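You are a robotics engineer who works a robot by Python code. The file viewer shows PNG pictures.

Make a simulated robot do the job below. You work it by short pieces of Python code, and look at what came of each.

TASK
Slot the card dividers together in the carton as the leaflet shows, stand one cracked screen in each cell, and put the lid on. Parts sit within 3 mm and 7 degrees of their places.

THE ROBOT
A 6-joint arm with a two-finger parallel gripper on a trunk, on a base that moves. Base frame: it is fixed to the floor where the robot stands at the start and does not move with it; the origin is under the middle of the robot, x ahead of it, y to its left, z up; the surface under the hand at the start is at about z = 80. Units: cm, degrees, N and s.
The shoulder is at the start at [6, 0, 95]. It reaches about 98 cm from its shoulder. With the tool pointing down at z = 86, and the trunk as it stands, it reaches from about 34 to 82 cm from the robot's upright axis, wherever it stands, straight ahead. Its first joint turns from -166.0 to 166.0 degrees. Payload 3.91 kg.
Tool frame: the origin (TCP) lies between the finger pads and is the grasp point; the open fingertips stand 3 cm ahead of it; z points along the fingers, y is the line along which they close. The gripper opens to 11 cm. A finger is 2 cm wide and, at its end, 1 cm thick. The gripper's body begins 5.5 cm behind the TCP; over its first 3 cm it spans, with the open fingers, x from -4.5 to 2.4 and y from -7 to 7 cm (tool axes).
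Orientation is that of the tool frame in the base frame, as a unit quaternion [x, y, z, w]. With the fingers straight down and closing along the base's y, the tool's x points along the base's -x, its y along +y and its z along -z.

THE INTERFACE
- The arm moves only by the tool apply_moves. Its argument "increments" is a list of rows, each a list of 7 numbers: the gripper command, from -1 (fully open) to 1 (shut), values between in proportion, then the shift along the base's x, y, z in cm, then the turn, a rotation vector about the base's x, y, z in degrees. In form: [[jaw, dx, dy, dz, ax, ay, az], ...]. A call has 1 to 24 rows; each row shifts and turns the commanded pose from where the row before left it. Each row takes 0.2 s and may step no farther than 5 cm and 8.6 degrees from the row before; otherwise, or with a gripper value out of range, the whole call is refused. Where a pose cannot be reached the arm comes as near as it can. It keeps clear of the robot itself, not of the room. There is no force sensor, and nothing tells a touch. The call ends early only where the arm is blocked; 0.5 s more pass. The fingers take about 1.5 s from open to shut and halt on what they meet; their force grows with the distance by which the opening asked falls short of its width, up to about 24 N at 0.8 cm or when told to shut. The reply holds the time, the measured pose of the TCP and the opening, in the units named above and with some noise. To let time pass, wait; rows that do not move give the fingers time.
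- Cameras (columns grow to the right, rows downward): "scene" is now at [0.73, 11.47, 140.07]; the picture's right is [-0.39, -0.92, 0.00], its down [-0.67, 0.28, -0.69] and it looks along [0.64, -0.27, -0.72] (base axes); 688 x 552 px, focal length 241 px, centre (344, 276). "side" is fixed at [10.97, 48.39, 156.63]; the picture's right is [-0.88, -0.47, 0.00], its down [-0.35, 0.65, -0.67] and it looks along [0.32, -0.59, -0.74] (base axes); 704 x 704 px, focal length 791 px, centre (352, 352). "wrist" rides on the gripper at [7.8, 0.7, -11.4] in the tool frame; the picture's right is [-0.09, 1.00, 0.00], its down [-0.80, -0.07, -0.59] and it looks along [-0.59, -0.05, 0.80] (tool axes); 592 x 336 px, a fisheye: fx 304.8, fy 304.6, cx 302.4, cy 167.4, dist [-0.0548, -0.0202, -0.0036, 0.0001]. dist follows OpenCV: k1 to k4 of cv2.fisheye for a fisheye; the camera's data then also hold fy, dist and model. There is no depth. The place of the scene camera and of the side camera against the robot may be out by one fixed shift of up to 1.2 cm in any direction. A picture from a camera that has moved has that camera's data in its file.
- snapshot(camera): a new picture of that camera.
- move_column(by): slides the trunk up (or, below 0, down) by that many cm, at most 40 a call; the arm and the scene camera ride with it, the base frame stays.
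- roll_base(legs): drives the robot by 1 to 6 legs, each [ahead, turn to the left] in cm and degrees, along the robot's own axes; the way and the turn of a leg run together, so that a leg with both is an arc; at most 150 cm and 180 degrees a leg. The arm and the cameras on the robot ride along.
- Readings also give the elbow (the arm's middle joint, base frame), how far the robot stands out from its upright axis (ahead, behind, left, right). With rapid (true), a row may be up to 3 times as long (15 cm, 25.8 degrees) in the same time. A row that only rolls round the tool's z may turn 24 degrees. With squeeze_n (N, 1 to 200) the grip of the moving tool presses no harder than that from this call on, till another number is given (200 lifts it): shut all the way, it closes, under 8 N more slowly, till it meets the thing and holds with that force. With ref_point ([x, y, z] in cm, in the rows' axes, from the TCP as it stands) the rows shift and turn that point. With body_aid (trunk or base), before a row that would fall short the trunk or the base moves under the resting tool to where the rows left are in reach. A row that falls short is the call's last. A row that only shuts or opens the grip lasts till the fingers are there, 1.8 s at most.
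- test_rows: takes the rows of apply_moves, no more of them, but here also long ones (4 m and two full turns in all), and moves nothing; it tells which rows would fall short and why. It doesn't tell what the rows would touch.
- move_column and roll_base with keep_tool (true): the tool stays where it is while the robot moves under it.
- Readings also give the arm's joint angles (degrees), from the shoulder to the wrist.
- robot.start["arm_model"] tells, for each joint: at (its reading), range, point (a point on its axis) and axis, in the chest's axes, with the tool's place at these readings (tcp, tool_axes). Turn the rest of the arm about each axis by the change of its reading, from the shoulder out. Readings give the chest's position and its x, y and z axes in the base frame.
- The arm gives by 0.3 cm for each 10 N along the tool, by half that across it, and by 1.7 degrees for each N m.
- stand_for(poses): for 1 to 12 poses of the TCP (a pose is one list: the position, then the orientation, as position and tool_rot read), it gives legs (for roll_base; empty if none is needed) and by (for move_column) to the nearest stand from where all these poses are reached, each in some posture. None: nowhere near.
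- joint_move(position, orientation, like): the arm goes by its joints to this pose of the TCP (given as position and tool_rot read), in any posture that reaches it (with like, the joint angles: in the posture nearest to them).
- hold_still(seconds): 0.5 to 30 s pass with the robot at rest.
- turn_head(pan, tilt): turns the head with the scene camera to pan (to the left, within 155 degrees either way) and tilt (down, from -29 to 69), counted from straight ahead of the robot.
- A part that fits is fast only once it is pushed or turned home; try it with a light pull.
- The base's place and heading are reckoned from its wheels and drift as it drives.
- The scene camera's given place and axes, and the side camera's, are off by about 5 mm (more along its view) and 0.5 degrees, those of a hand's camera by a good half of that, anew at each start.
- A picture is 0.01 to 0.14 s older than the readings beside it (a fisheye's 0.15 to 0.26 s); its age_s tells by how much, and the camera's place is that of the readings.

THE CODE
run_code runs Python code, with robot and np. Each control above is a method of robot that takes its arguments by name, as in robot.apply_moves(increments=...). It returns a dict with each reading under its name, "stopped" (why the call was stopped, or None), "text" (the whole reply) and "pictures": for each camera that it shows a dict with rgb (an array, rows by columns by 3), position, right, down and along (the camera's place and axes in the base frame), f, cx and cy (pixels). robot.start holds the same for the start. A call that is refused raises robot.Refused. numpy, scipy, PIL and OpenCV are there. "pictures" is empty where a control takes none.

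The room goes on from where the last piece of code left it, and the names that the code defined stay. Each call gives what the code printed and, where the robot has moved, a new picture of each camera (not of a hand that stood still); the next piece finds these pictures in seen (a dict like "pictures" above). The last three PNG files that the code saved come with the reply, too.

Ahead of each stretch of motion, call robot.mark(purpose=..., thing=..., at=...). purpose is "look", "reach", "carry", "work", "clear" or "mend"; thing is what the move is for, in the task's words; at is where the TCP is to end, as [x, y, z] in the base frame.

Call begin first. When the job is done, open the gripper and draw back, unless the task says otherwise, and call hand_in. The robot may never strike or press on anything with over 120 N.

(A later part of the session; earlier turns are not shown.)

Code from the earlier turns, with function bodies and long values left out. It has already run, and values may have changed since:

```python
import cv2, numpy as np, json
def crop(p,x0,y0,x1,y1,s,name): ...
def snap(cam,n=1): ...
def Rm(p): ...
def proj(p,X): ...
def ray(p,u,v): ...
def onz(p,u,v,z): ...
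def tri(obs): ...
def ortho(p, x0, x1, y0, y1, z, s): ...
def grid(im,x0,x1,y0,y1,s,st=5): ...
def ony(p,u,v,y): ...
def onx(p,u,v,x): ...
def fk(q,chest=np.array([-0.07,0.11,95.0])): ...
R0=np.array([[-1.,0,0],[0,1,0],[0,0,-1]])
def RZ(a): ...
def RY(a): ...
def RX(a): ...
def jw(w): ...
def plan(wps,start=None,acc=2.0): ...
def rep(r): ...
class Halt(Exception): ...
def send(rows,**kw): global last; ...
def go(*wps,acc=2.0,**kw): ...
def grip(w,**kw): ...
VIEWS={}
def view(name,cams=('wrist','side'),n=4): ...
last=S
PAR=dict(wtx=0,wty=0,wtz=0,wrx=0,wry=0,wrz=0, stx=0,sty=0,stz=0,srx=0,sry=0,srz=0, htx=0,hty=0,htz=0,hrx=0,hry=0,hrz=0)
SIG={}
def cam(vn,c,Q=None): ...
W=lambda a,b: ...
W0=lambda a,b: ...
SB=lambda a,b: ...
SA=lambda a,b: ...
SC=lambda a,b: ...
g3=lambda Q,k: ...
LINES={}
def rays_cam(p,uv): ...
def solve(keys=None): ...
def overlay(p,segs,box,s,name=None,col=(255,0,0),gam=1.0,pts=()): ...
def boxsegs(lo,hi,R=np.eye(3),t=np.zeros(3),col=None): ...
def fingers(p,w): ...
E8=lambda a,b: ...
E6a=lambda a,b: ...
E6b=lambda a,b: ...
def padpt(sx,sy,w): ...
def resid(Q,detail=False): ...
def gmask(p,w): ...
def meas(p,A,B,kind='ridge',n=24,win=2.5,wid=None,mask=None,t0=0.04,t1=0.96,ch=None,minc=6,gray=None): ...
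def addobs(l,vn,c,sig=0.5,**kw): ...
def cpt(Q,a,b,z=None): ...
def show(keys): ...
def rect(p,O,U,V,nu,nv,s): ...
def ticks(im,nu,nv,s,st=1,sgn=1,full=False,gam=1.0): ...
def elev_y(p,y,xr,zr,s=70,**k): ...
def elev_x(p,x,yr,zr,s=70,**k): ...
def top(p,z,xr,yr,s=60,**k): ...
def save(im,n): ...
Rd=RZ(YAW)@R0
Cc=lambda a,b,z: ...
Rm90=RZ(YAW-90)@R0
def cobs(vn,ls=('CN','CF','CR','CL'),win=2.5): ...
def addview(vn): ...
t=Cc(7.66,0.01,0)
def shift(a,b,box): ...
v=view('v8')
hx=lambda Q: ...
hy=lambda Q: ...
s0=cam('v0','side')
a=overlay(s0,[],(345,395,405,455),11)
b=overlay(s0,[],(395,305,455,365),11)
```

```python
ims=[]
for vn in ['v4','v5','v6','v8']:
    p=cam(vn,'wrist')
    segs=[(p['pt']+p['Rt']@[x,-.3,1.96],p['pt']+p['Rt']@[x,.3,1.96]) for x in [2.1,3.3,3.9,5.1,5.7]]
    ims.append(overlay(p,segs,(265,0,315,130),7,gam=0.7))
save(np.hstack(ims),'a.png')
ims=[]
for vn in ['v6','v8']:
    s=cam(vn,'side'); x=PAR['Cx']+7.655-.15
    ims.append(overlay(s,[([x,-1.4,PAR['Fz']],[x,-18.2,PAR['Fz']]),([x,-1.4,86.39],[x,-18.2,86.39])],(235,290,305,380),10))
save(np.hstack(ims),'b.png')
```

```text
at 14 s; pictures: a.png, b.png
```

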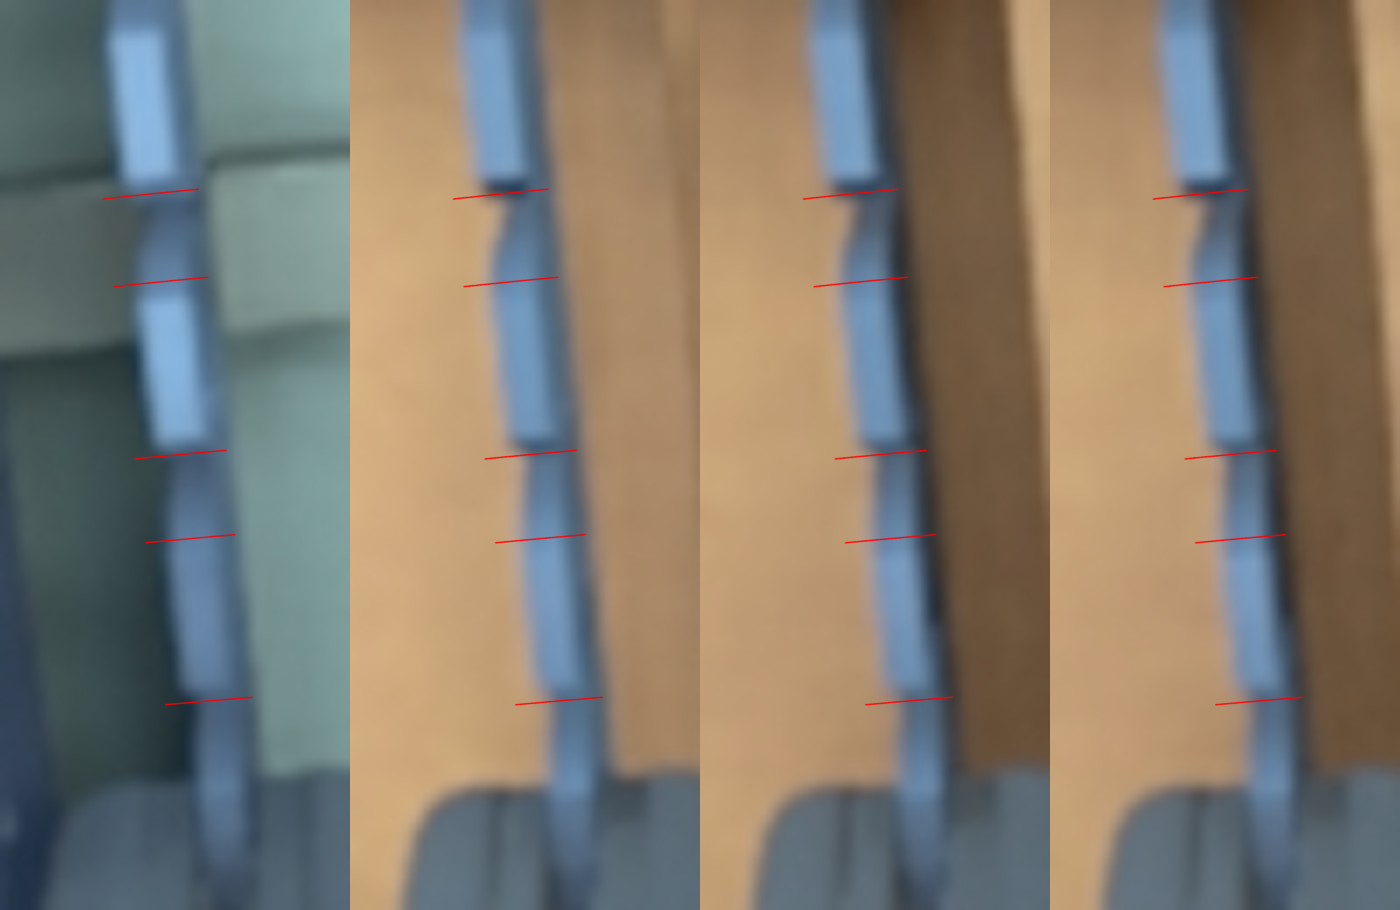

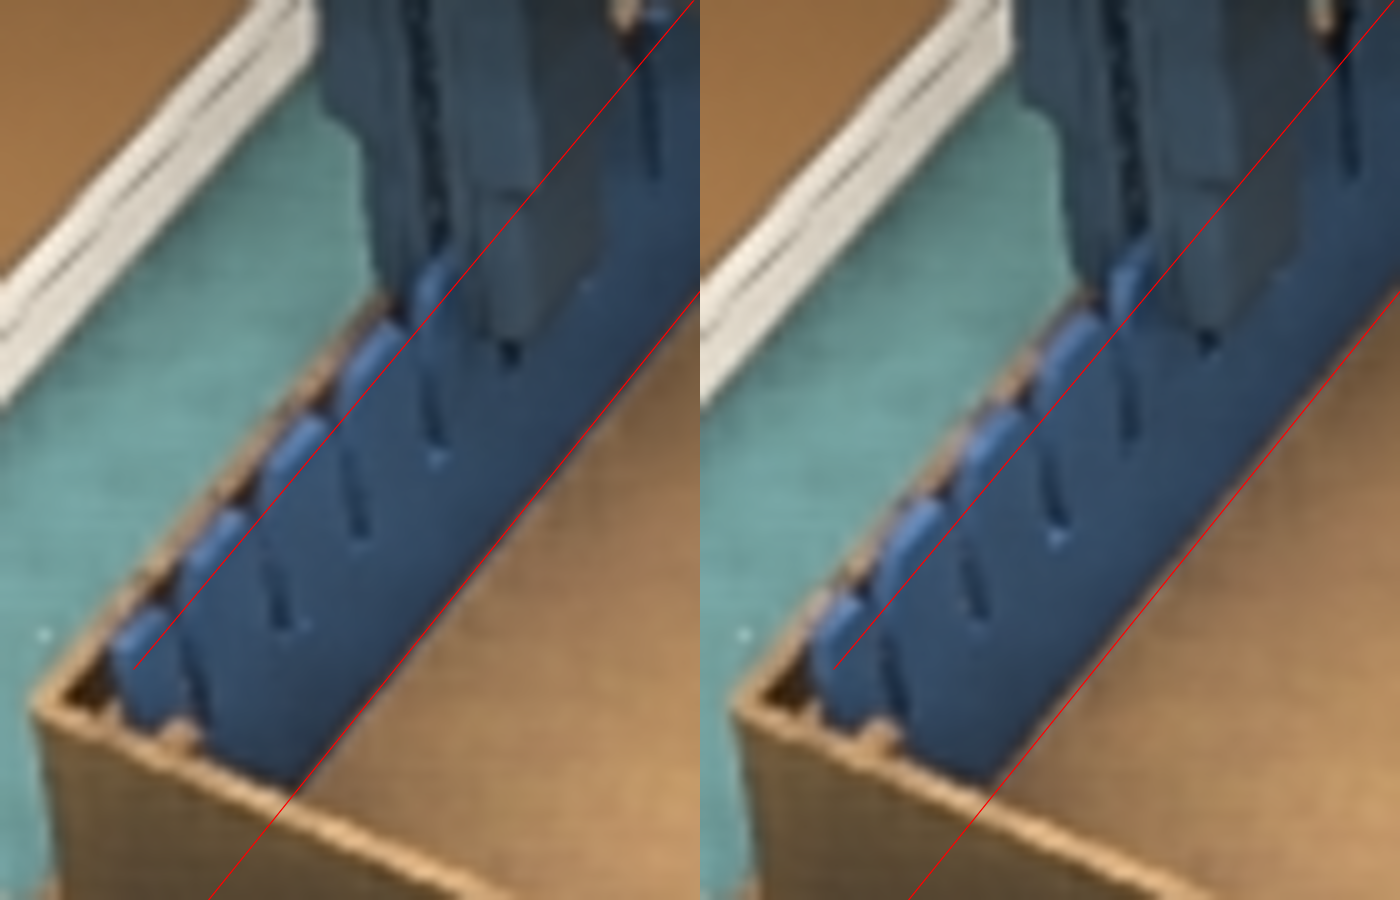

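```python
robot.mark(purpose='work',thing='first blue comb divider: press home',at=[t[0],t[1],88.55])
go(dict(p=[t[0],t[1],89.6],v=0.8),dict(p=[t[0],t[1],87.7],v=0.6))
v=view('v9'); addview('v9')
a,b=VIEWS['v6'],VIEWS['v9']
print('comb',shift(a['side'],b['side'],(256,338,270,360)),'hand',shift(a['side'],b['side'],(262,245,325,285)),'wrist scene',shift(a['wrist'],b['wrist'],(400,30,560,190)),'wrist comb',shift(a['wrist'],b['wrist'],(282,3,298,90)))
```

```text
t 14.8 pos [51.41, -9.72, 88.58] err [0.03 0.07 0.88] rot err [-0.16  0.16  0.11] w 0.22 q [12.0, 19.5, 0.0, 113.5, -0.2, 47.1, 78.1] chz 94.97  
comb (array([0.11, 0.21], dtype=float32), 0.924) hand (array([0.48, 0.47], dtype=float32), 0.985) wrist scene (array([0.31, 0.56], dtype=float32), 0.993) wrist comb (array([ 0.05, -0.01], dtype=float32), 0.999)
at 15 s; pictures: scene, wrist, side
```

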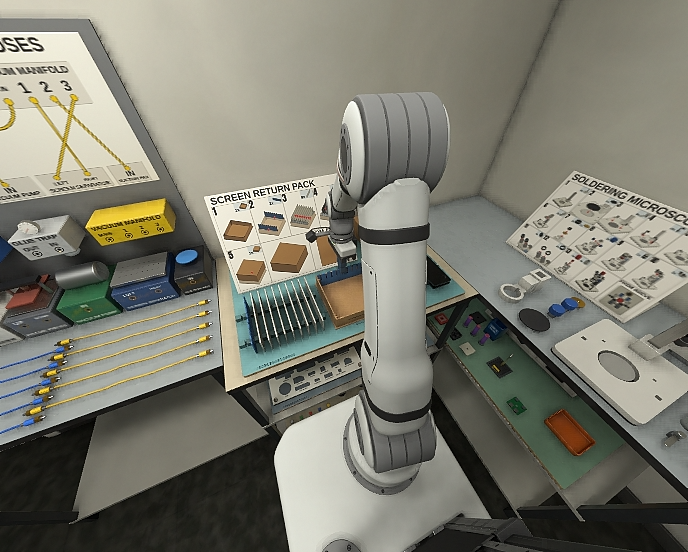

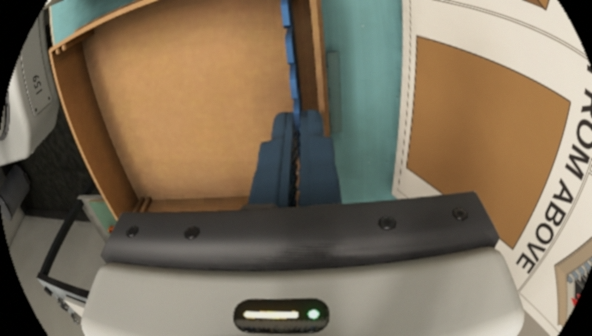

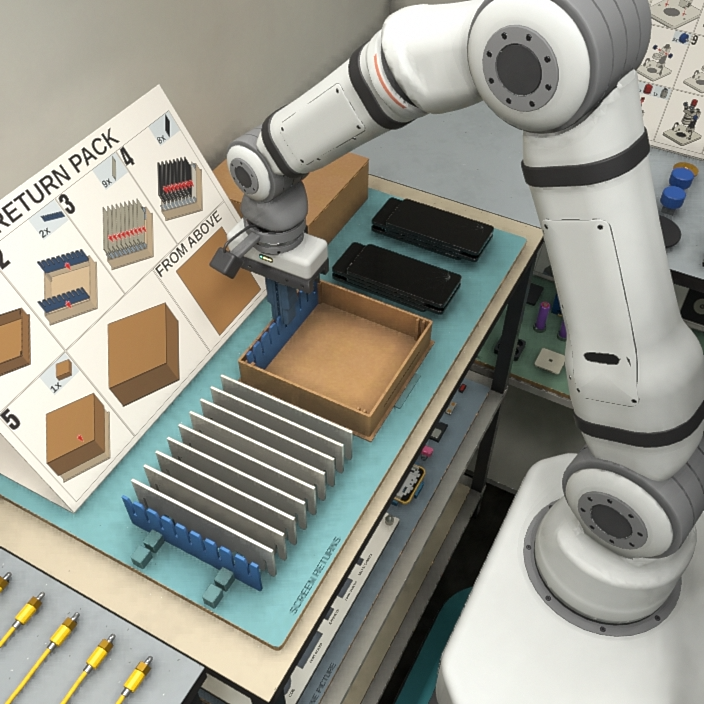

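```python
robot.mark(purpose='work',thing='first blue comb divider: light pull',at=[t[0],t[1],88.75])
go(dict(p=[t[0],t[1],88.75],v=0.6))
v=view('v10'); addview('v10')
for k in ['v6','v8']:
    a,b=VIEWS[k],VIEWS['v10']
    print(k,'hand',shift(a['side'],b['side'],(262,245,325,285)),'wrist scene',shift(a['wrist'],b['wrist'],(400,30,560,190)),'wrist comb',shift(a['wrist'],b['wrist'],(282,3,298,90)))
```

```text
t 15.5 pos [51.37, -9.71, 88.84] err [-0.01  0.08  0.09] rot err [-0.08  0.24  0.11] w 0.22 q [12.0, 19.2, 0.0, 113.4, -0.2, 47.7, 78.1] chz 94.98  
v6 hand (array([-0.21, -0.75], dtype=float32), 0.994) wrist scene (array([0.12, 0.5 ], dtype=float32), 0.991) wrist comb (array([0.04, 0.01], dtype=float32), 0.999)
v8 hand (array([0.14, 0.5 ], dtype=float32), 0.993) wrist scene (array([1.31, 1.21], dtype=float32), 0.989) wrist comb (array([0.02, 0.02], dtype=float32), 0.999)
at 15 s; pictures: scene, wrist, side
```

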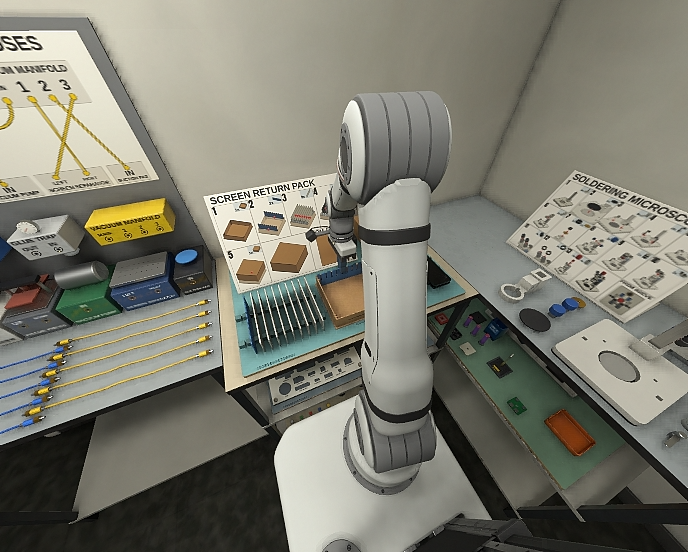

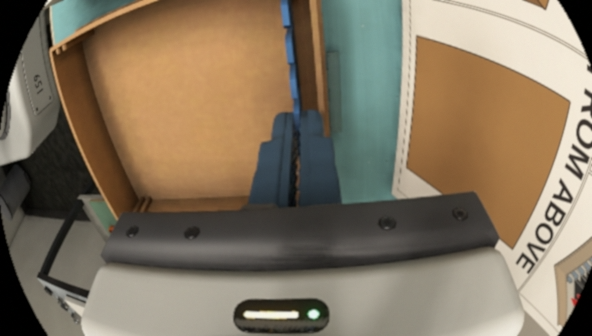

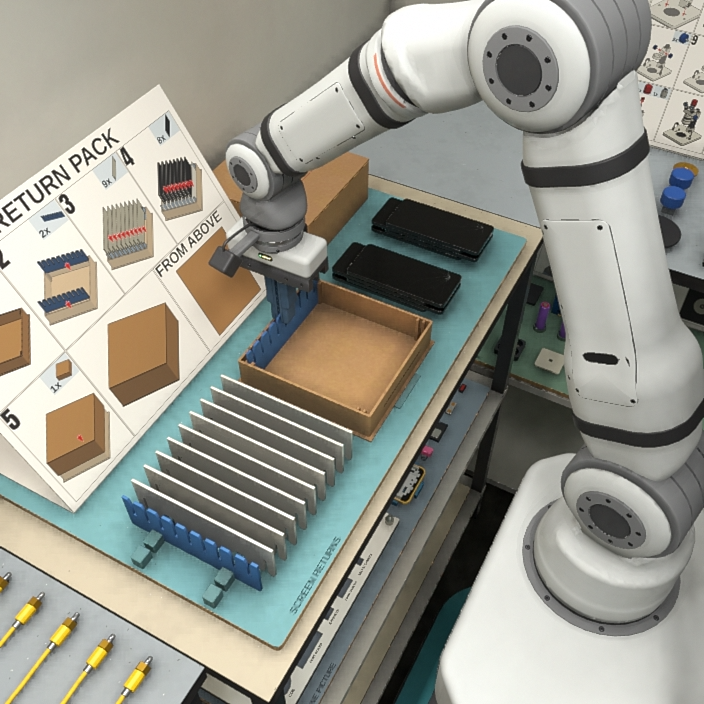

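```python
go(dict(p=[t[0],t[1],88.52],v=0.6))
robot.mark(purpose='clear',thing='first blue comb divider',at=[t[0],t[1],91])
grip(1.0)
robot.mark(purpose='reach',thing='second blue comb divider',at=[43.73,21.01,88.35])
go(dict(p=[t[0],t[1],92.2],r=1.6,v=2.5),dict(p=[43.73,21.01,92],R=Rd,r=2),dict(p=[43.73,21.01,89.7],v=2,r=.3),dict(p=[43.73,21.01,88.35],v=1.0))
grip(0)
assert 0.12<last['width']<0.4
v=view('v11'); addview('v11')
tgt=Cc(-7.655,0,92.9)
robot.mark(purpose='carry',thing='second blue comb divider',at=Cc(-7.655,0,88.5).tolist())
go(dict(p=[43.73,21.01,90.2],v=1.5,r=.3),dict(p=[43.73,21.01,95.8],r=1.8),dict(p=Cc(-7.3,1.5,95.2),R=Rm90,r=2),dict(p=tgt,v=2))
v=view('v12'); addview('v12')
p=cam('v12','wrist'); s=cam('v12','side'); overlay(p,[LINES[l](PAR) for l in ['CN','CF','CR','CL']],(0,0,592,230),2.5,'a.png')
segs=boxsegs([-8.35,-.15,1.96],[8.35,.15,7.3],p['Rt'],p['pt'])
overlay(s,segs,(340,260,460,430),7,'b.png')
save(top(p,p['pt'][2]-1.96,(33.5,38.5),(-12,-2),120),'c.png')
```

```text
t 16.3 pos [51.49, -9.7, 88.55] err [0.11 0.09 0.03] rot err [-0.08  0.24  0.11] w 0.22 q [12.0, 19.4, 0.0, 113.5, -0.2, 47.4, 78.1] chz 95.01  
t 17.1 pos [51.4, -9.74, 88.4] err [ 0.02  0.05 -0.12] rot err [-0.08  0.24  0.11] w 1.04 q [12.0, 19.5, 0.0, 113.5, -0.2, 47.3, 78.1] chz 95.0  
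t 20.9 pos [43.76, 21.13, 88.29] err [ 0.03  0.12 -0.06] rot err [-0.11  0.11 -0.  ] w 1.04 q [-29.2, 15.9, 0.0, 119.3, -0.1, 44.9, 29.4] chz 95.01  
t 21.4 pos [43.77, 21.09, 88.27] err [ 0.04  0.08 -0.08] rot err [-0.23  0.11 -0.  ] w 0.23 q [-29.2, 15.9, 0.0, 119.4, -0.2, 44.9, 29.5] chz 95.0  
t 25.2 pos [36.04, -9.7, 92.9] err [-0.    0.06  0.  ] rot err [ 0.08 -0.08  0.11] w 0.22 q [18.0, -3.4, 0.0, 135.1, 0.0, 48.4, 71.9] chz 95.01
at 25 s; pictures: scene, wrist, side, a.png, b.png, c.png
```

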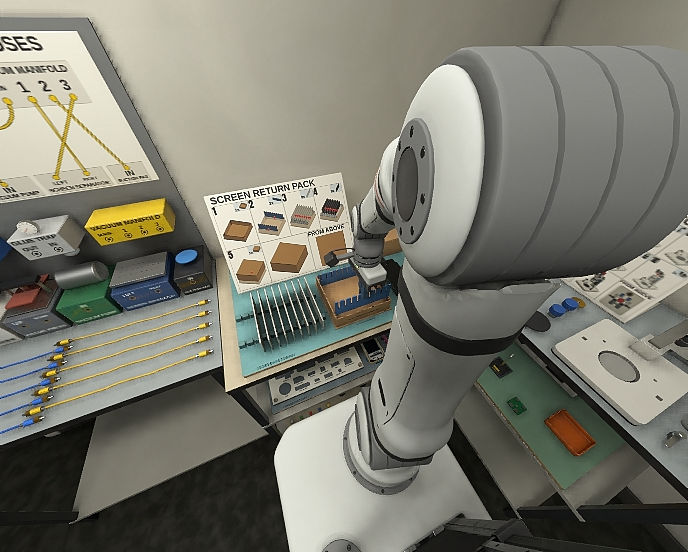

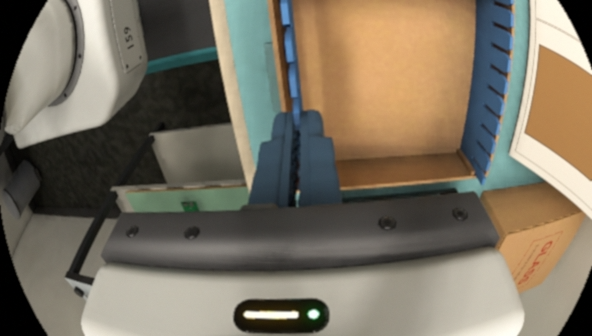

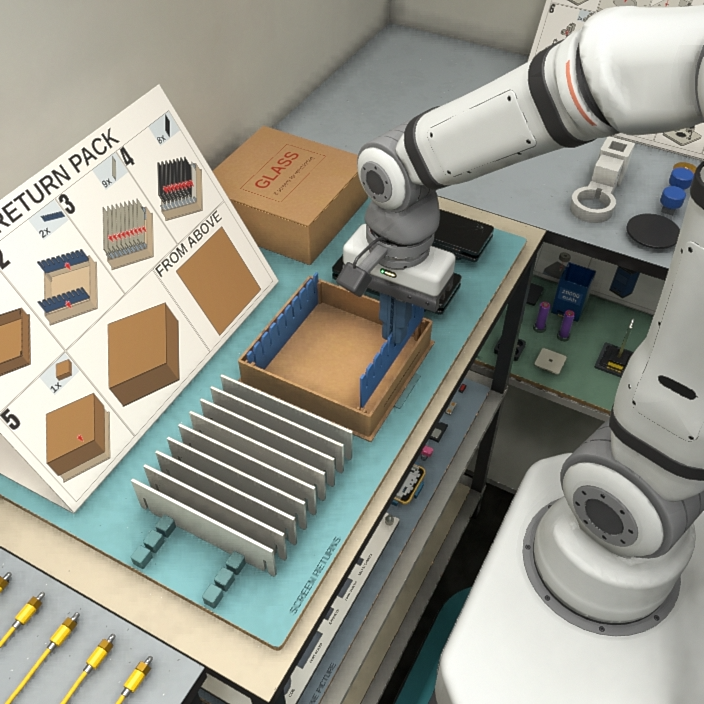

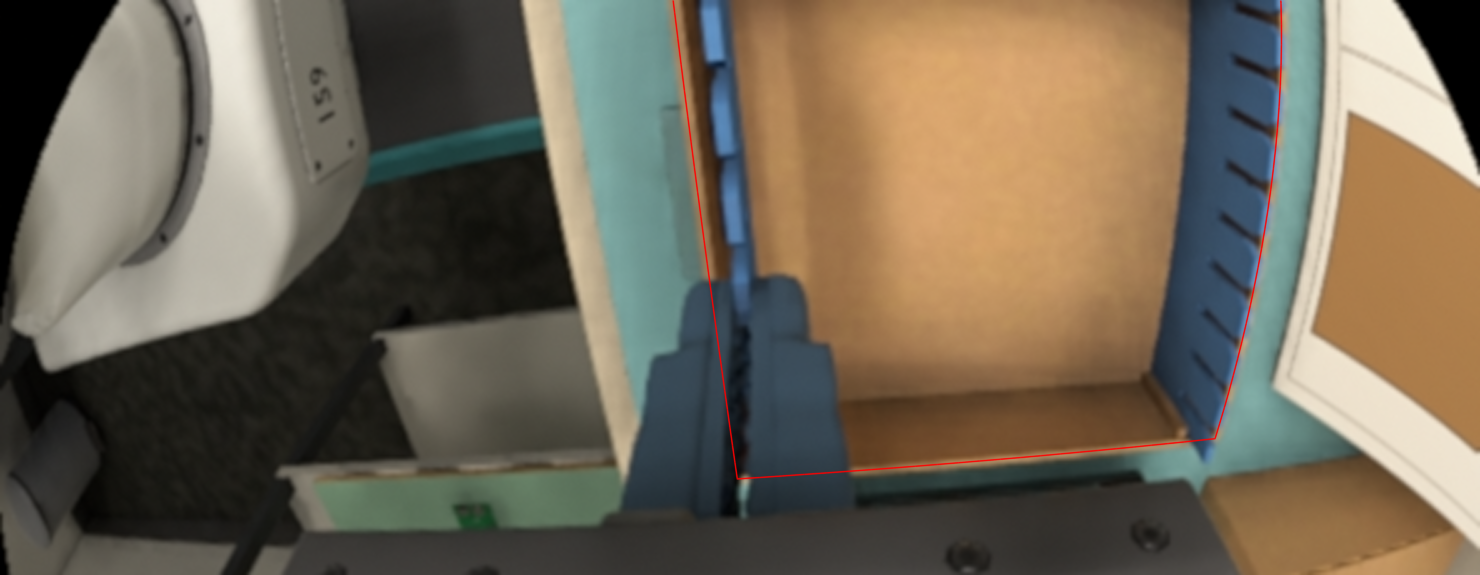

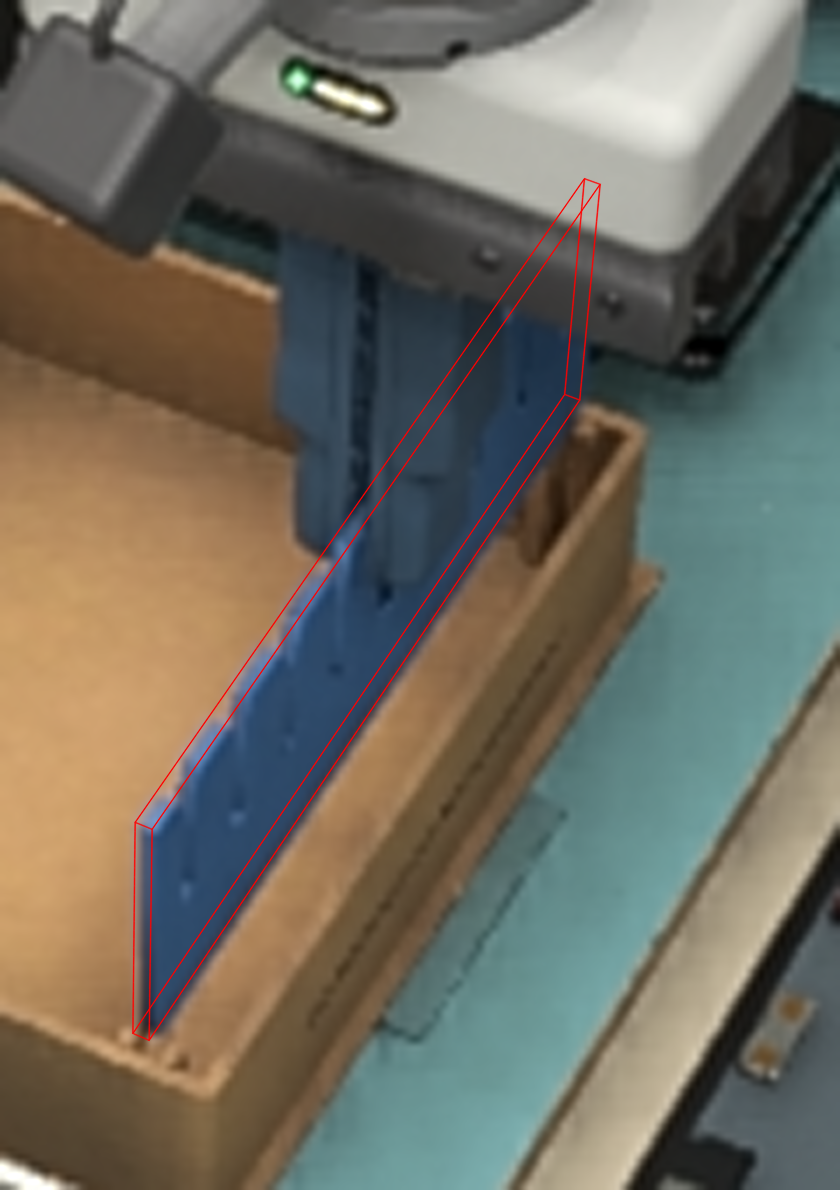

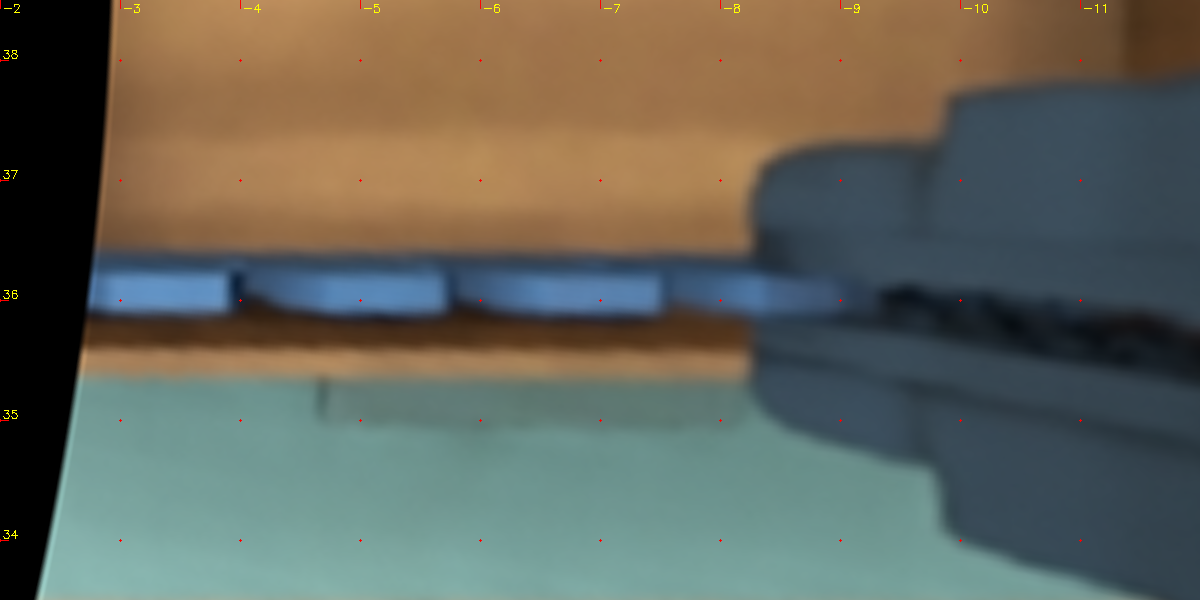

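```python
t=Cc(-7.64,-0.04,0)
go(dict(p=[t[0],t[1],91.6],v=0.6),dict(p=[t[0],t[1],88.3],v=1.0))
v=view('v13'); addview('v13'); SIG['v13_tz']=0.5
crop(v['side'],320,260,460,430,7,'b.png')
print(cobs('v12',('CN','CR')))
```

```text
t 26.6 pos [35.92, -9.55, 88.6] err [-0.14  0.25  0.3 ] rot err [ 0.08 -0.08  0.11] w 0.22 q [18.0, 1.6, 0.0, 138.3, 0.0, 40.1, 71.9] chz 95.03  
[(10, 1.15), (18, 1.26)]
at 27 s; pictures: scene, wrist, side, b.png
```

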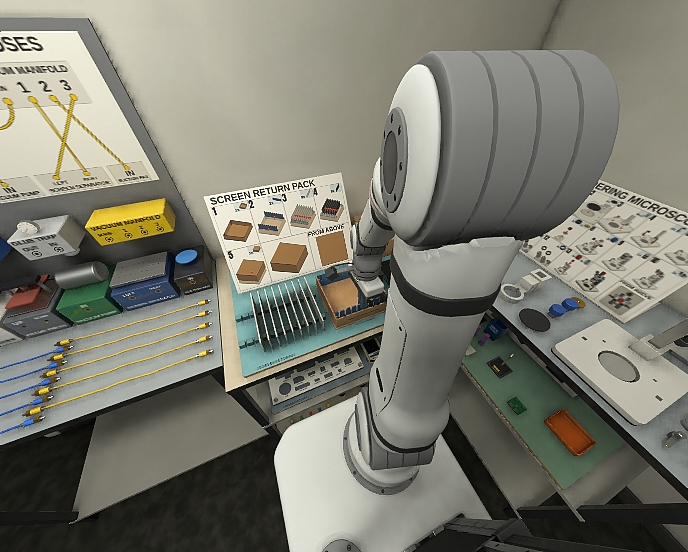

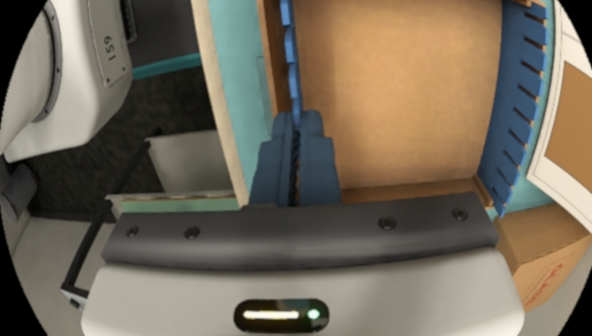

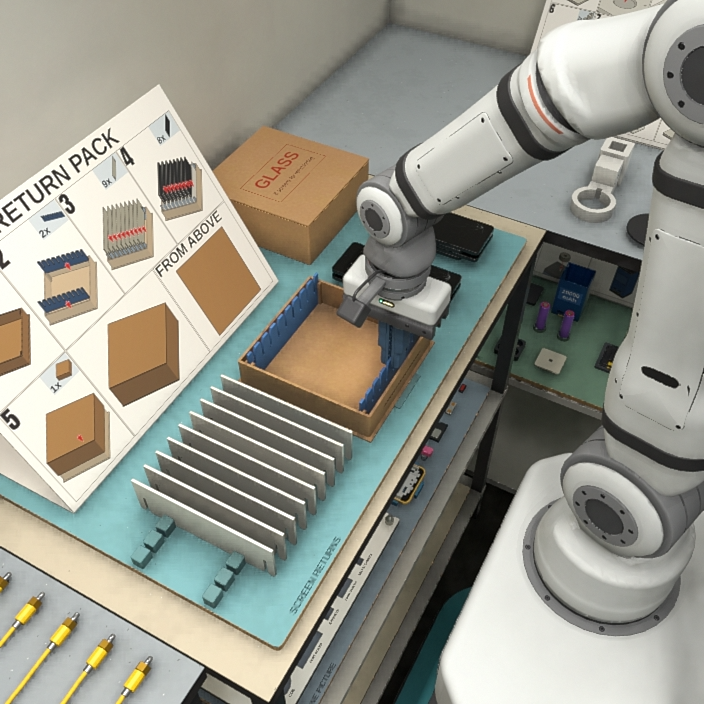

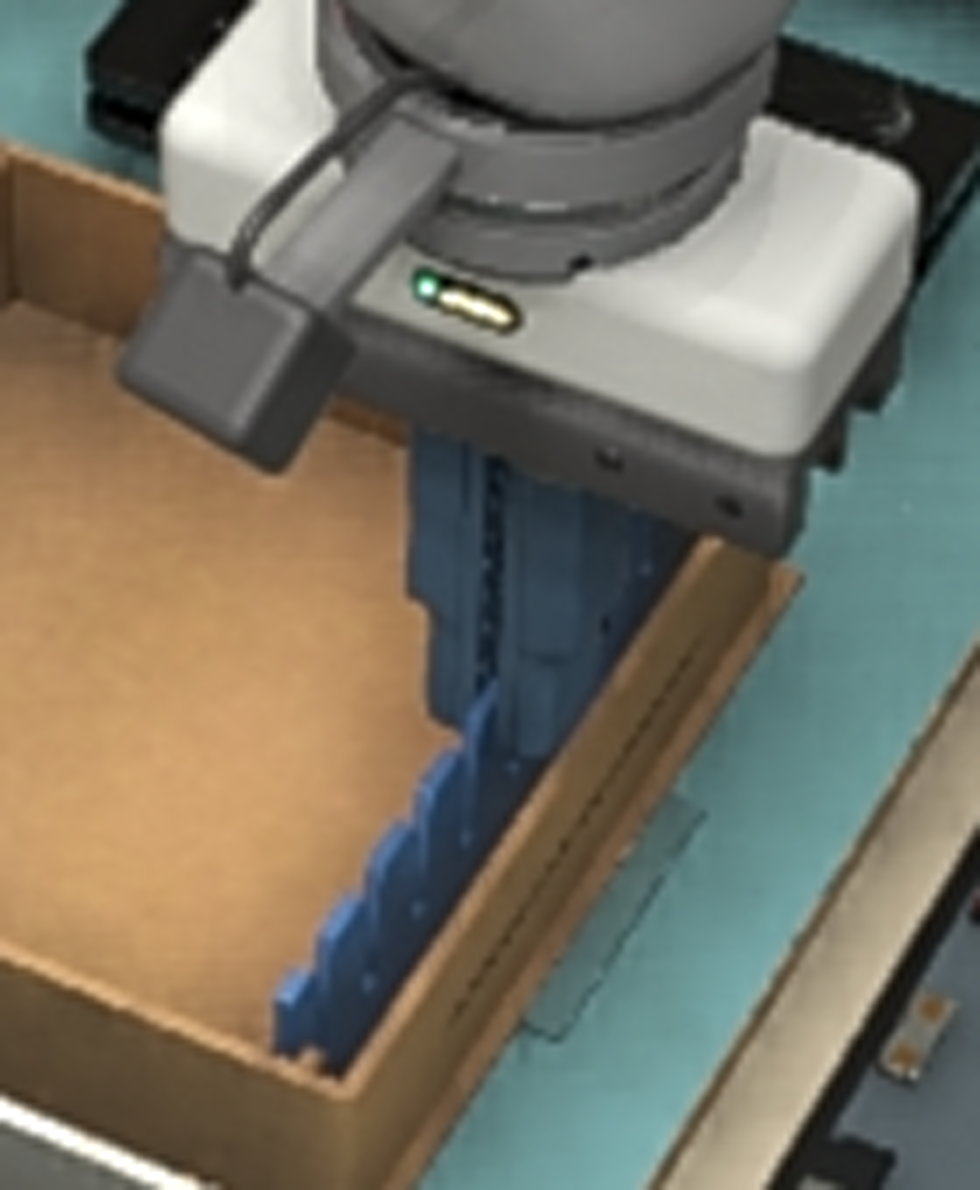

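```python
robot.mark(purpose='clear',thing='second blue comb divider',at=[t[0],t[1],91])
grip(0.85)
robot.mark(purpose='reach',thing='grey divider 1',at=[43.74,2.53,88.35])
go(dict(p=[t[0],t[1],91.8],r=1.3,v=2.5),dict(p=[43.74,2.53,91.8],R=Rd,r=1.2),dict(p=[43.74,2.53,90.3],v=1.5))
v=view('v14'); addview('v14')
print([addobs('D%d'%i,'v14','wrist',wid=[0,.3,0],win=1.8,sig=0.6) for i in range(1,10)],cobs('v14',('CL','CR')))
sg=solve(); show(['Cx','Cy','Ca','CLx','CLy','Cz','dz']); print([(round(float(PAR['D%da'%i]),2),round(float(PAR['D%db'%i]),2)) for i in range(1,10)])
for vn in ['v12','v14']: print(vn,g3(PAR,vn+'_t'),g3(PAR,vn+'_r'))
s=cam('v14','side'); p=cam('v14','wrist')
save(elev_y(s,PAR['D9a']-.02+.15,(34,54),(80,87.5),70),'a.png')
save(top(s,86.63,(33.5,54),(-20,0.5),60),'b.png')
save(top(p,86.63,(33.5,54),(-20,8),50),'c.png')
```

```text
t 27.6 pos [35.95, -9.76, 88.27] err [-0.11  0.04 -0.03] rot err [ 0.08 -0.08  0.11] w 0.86 q [18.0, 1.8, 0.0, 138.5, 0.0, 39.7, 72.0] chz 95.0  
t 31.1 pos [43.62, 2.55, 90.3] err [-0.12  0.02  0.  ] rot err [-0.23  0.    0.11] w 0.86 q [-3.9, 7.4, 0.0, 127.3, -0.1, 45.4, 4.0] chz 95.01  
[(0, None), (0, None), (2, 1.09), (9, 1.17), (18, 1.19), (18, 1.22), (20, 1.28), (22, 1.31), (24, 1.28)] [(12, 1.09), (20, 1.52)]
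{'Cx': (43.702, 0.03), 'Cy': (-9.785, 0.03), 'Ca': (-0.135, 0.1), 'CLx': (17.89, 0.03), 'CLy': (17.119, 0.03), 'Cz': (85.166, 0.08), 'dz': (86.372, 0.08)}
[(2.54, 2.5), (4.59, 4.55), (6.64, 6.6), (8.69, 8.65), (10.74, 10.7), (12.79, 12.75), (14.85, 14.8), (16.9, 16.86), (18.95, 18.91)]
v12 [-0.02  0.01 -0.01] [0.01 0.01 0.01]
v14 [ 0.    0.05 -0.01] [0.01 0.06 0.05]
at 31 s; pictures: scene, wrist, side, a.png, b.png, c.png
```

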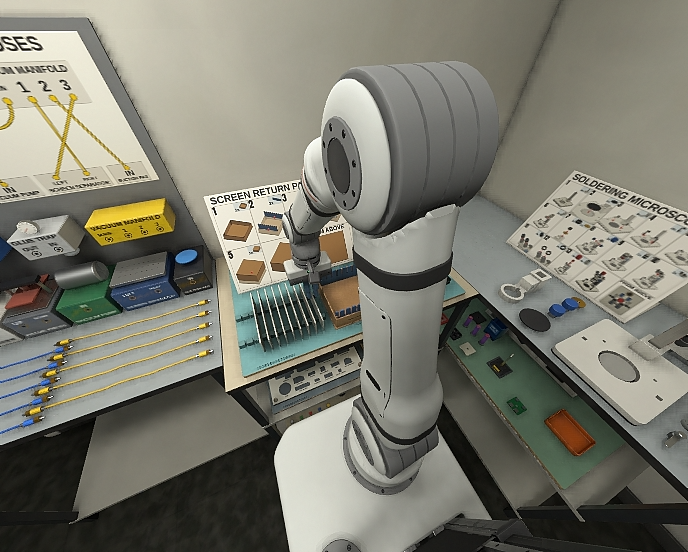

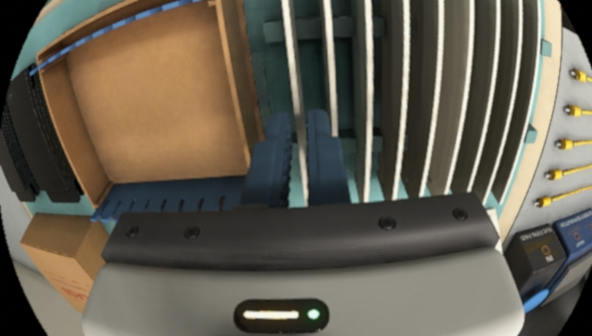

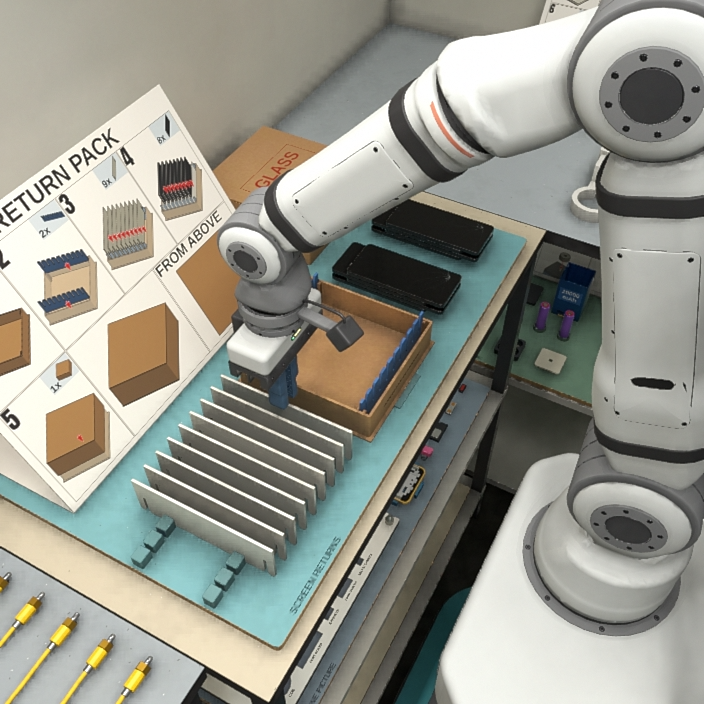

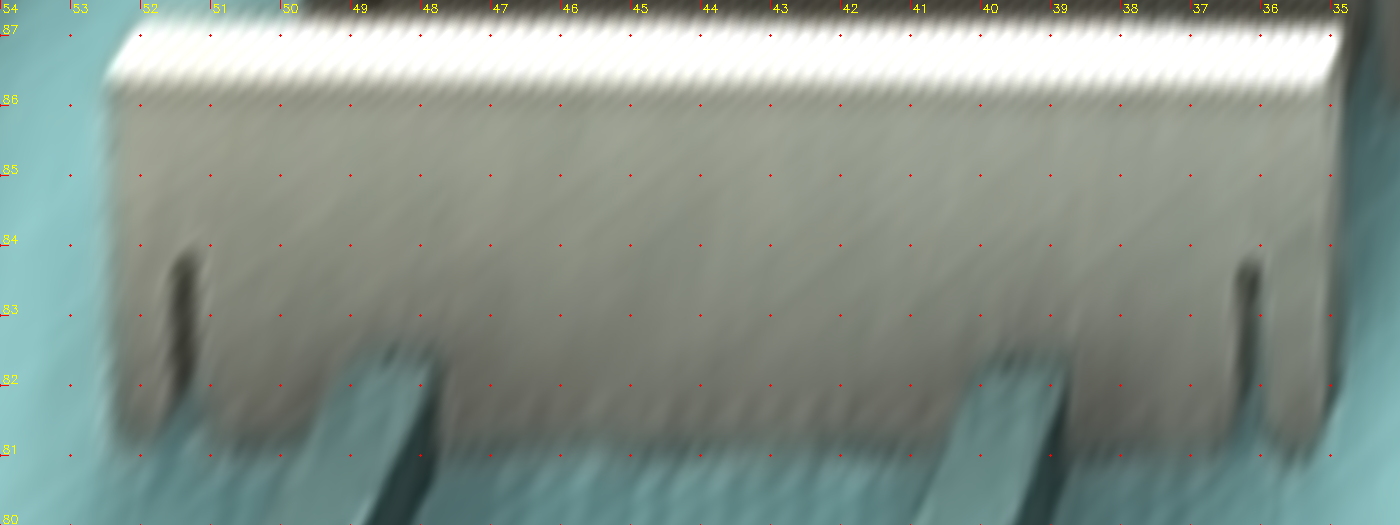

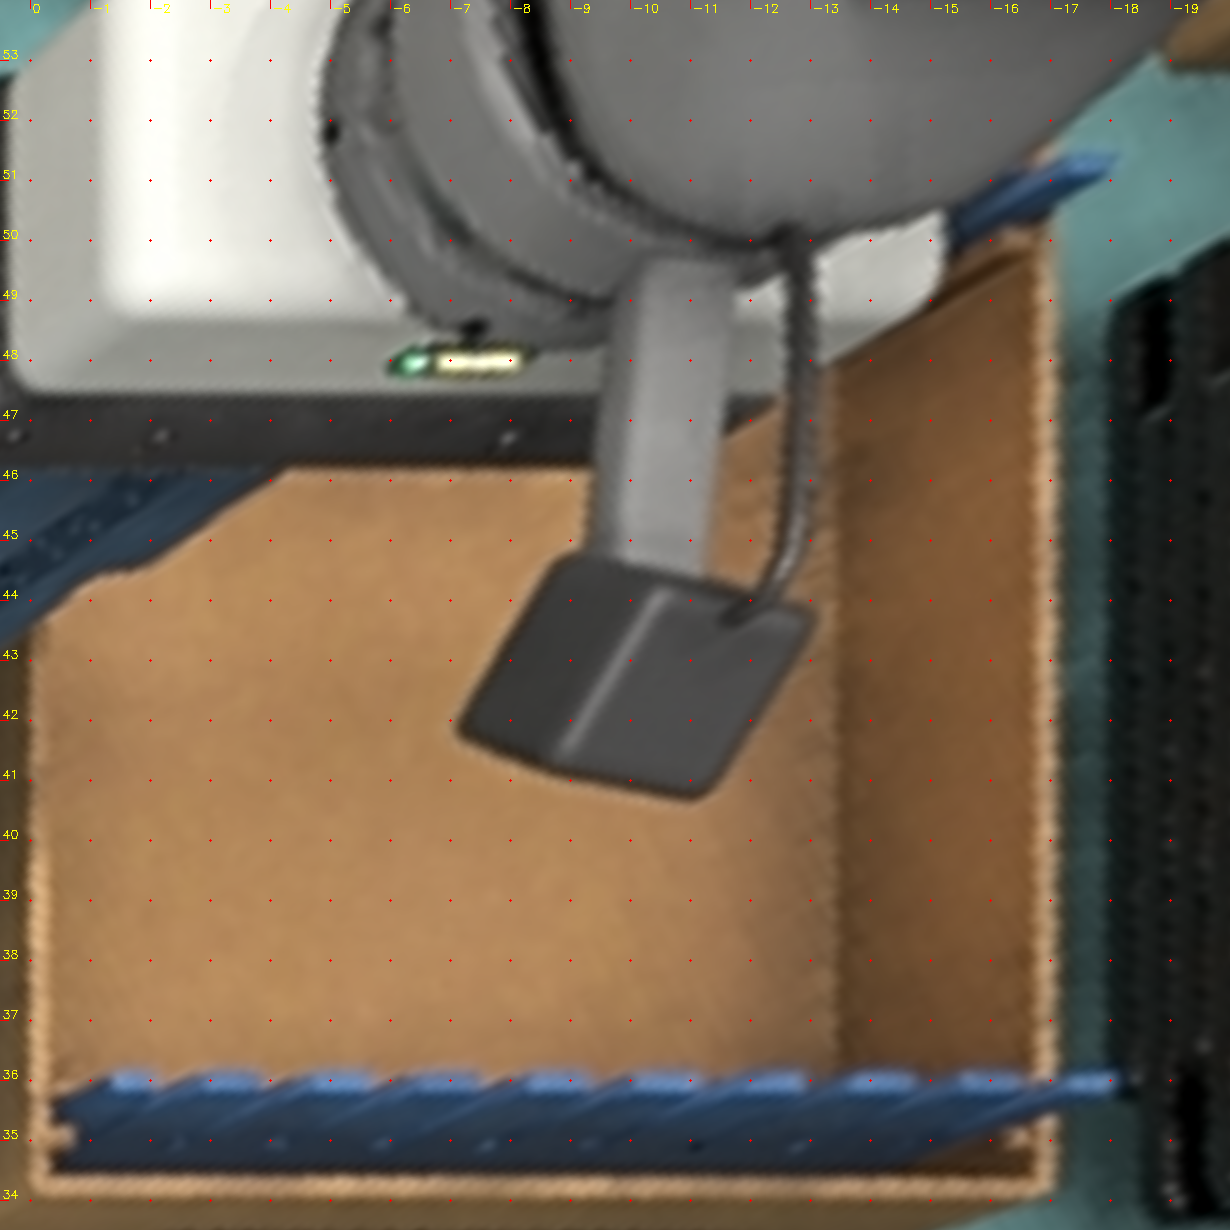

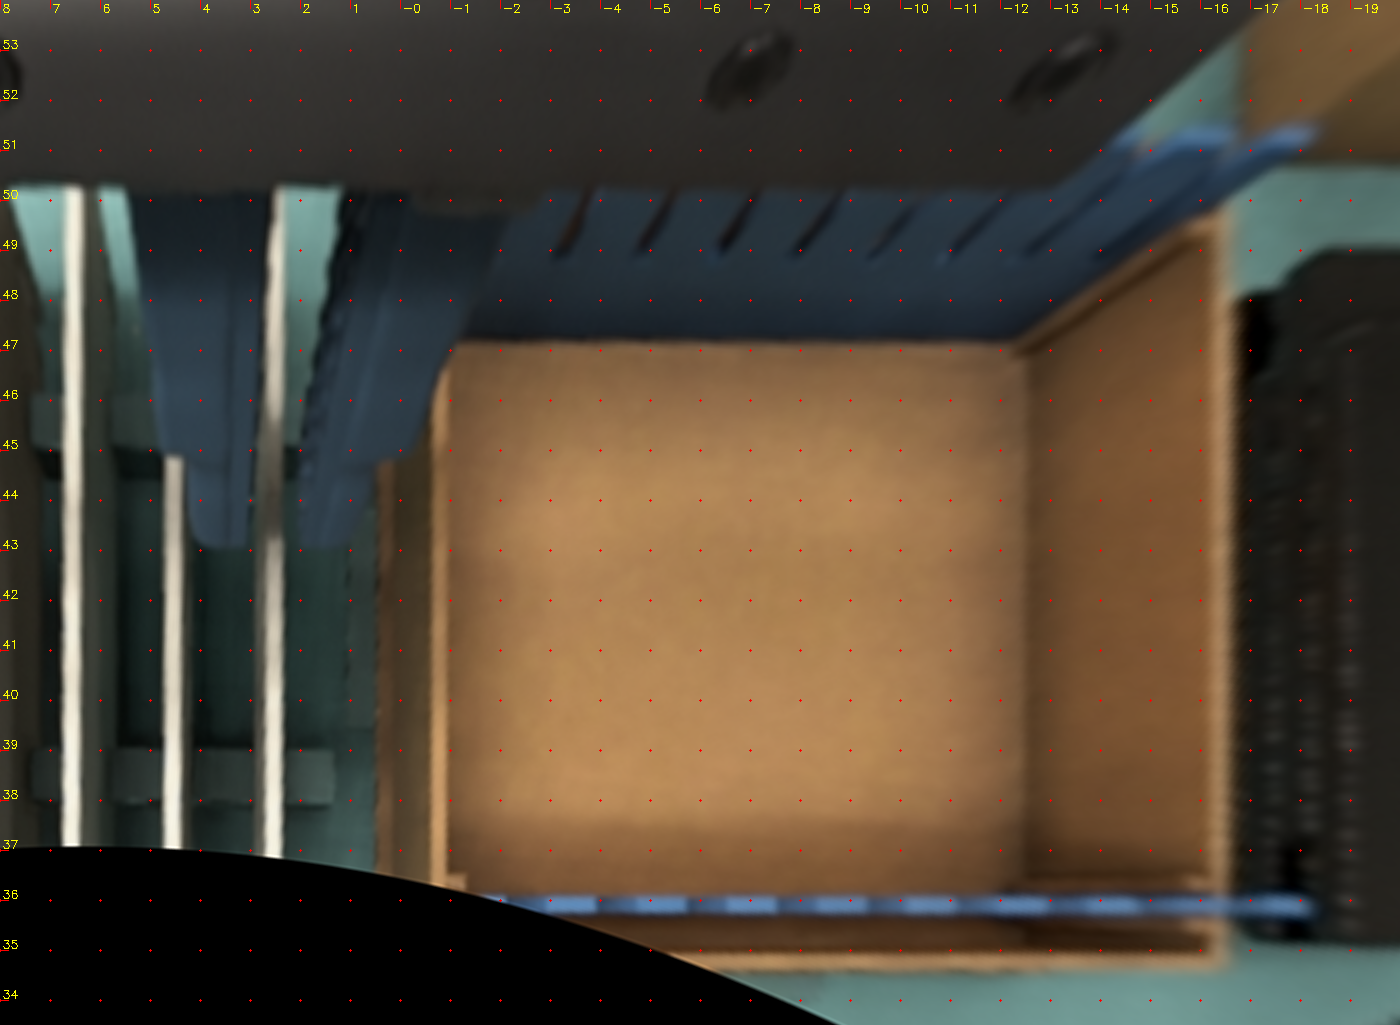

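```python
Rd=RZ(-0.13)@R0
def rackp(i,z):
    y=(PAR['D%da'%i]+PAR['D%db'%i])/2; return np.array([PAR['Cx']+(y-PAR['Cy'])*0.0023,y,z])
def slotp(i,z): return Cc(-0.02,(i-5)*1.802+0.02,z)
go(dict(p=rackp(1,88.35),R=Rd,v=1.0))
grip(0); assert 0.12<last['width']<0.4
robot.mark(purpose='carry',thing='grey divider 1',at=slotp(1,88.6).tolist())
go(dict(p=rackp(1,90.2),v=1.5,r=.3),dict(p=rackp(1,96.0),r=1.8),dict(p=slotp(1,96.0),r=1.4),dict(p=slotp(1,94.35),v=1.5))
v=view('v15'); addview('v15')
p=cam('v15','wrist'); s=cam('v15','side')
segs=boxsegs([-8.68,-.15,1.98],[8.68,.15,7.33],p['Rt'],p['pt'])
overlay(s,segs,(280,220,460,370),7,'a.png')
overlay(p,segs,(170,0,470,220),4.5,'b.png')
```

```text
t 32.1 pos [43.75, 2.49, 88.29] err [ 0.02 -0.03 -0.06] rot err [-0.23  0.11  0.02] w 0.86 q [-3.9, 9.5, 0.0, 128.5, -0.1, 42.1, 4.0] chz 95.0  
t 32.6 pos [43.75, 2.49, 88.28] err [ 0.02 -0.03 -0.07] rot err [-0.23  0.11  0.02] w 0.23 q [-3.9, 9.5, 0.0, 128.5, -0.1, 42.1, 4.1] chz 95.0  
t 34.8 pos [43.65, -17.04, 94.29] err [-0.02 -0.07 -0.06] rot err [-0.11  0.11  0.02] w 0.22 q [24.2, 8.4, 0.0, 118.7, -0.2, 53.1, -24.0] chz 95.01
at 35 s; pictures: scene, wrist, side, a.png, b.png
```

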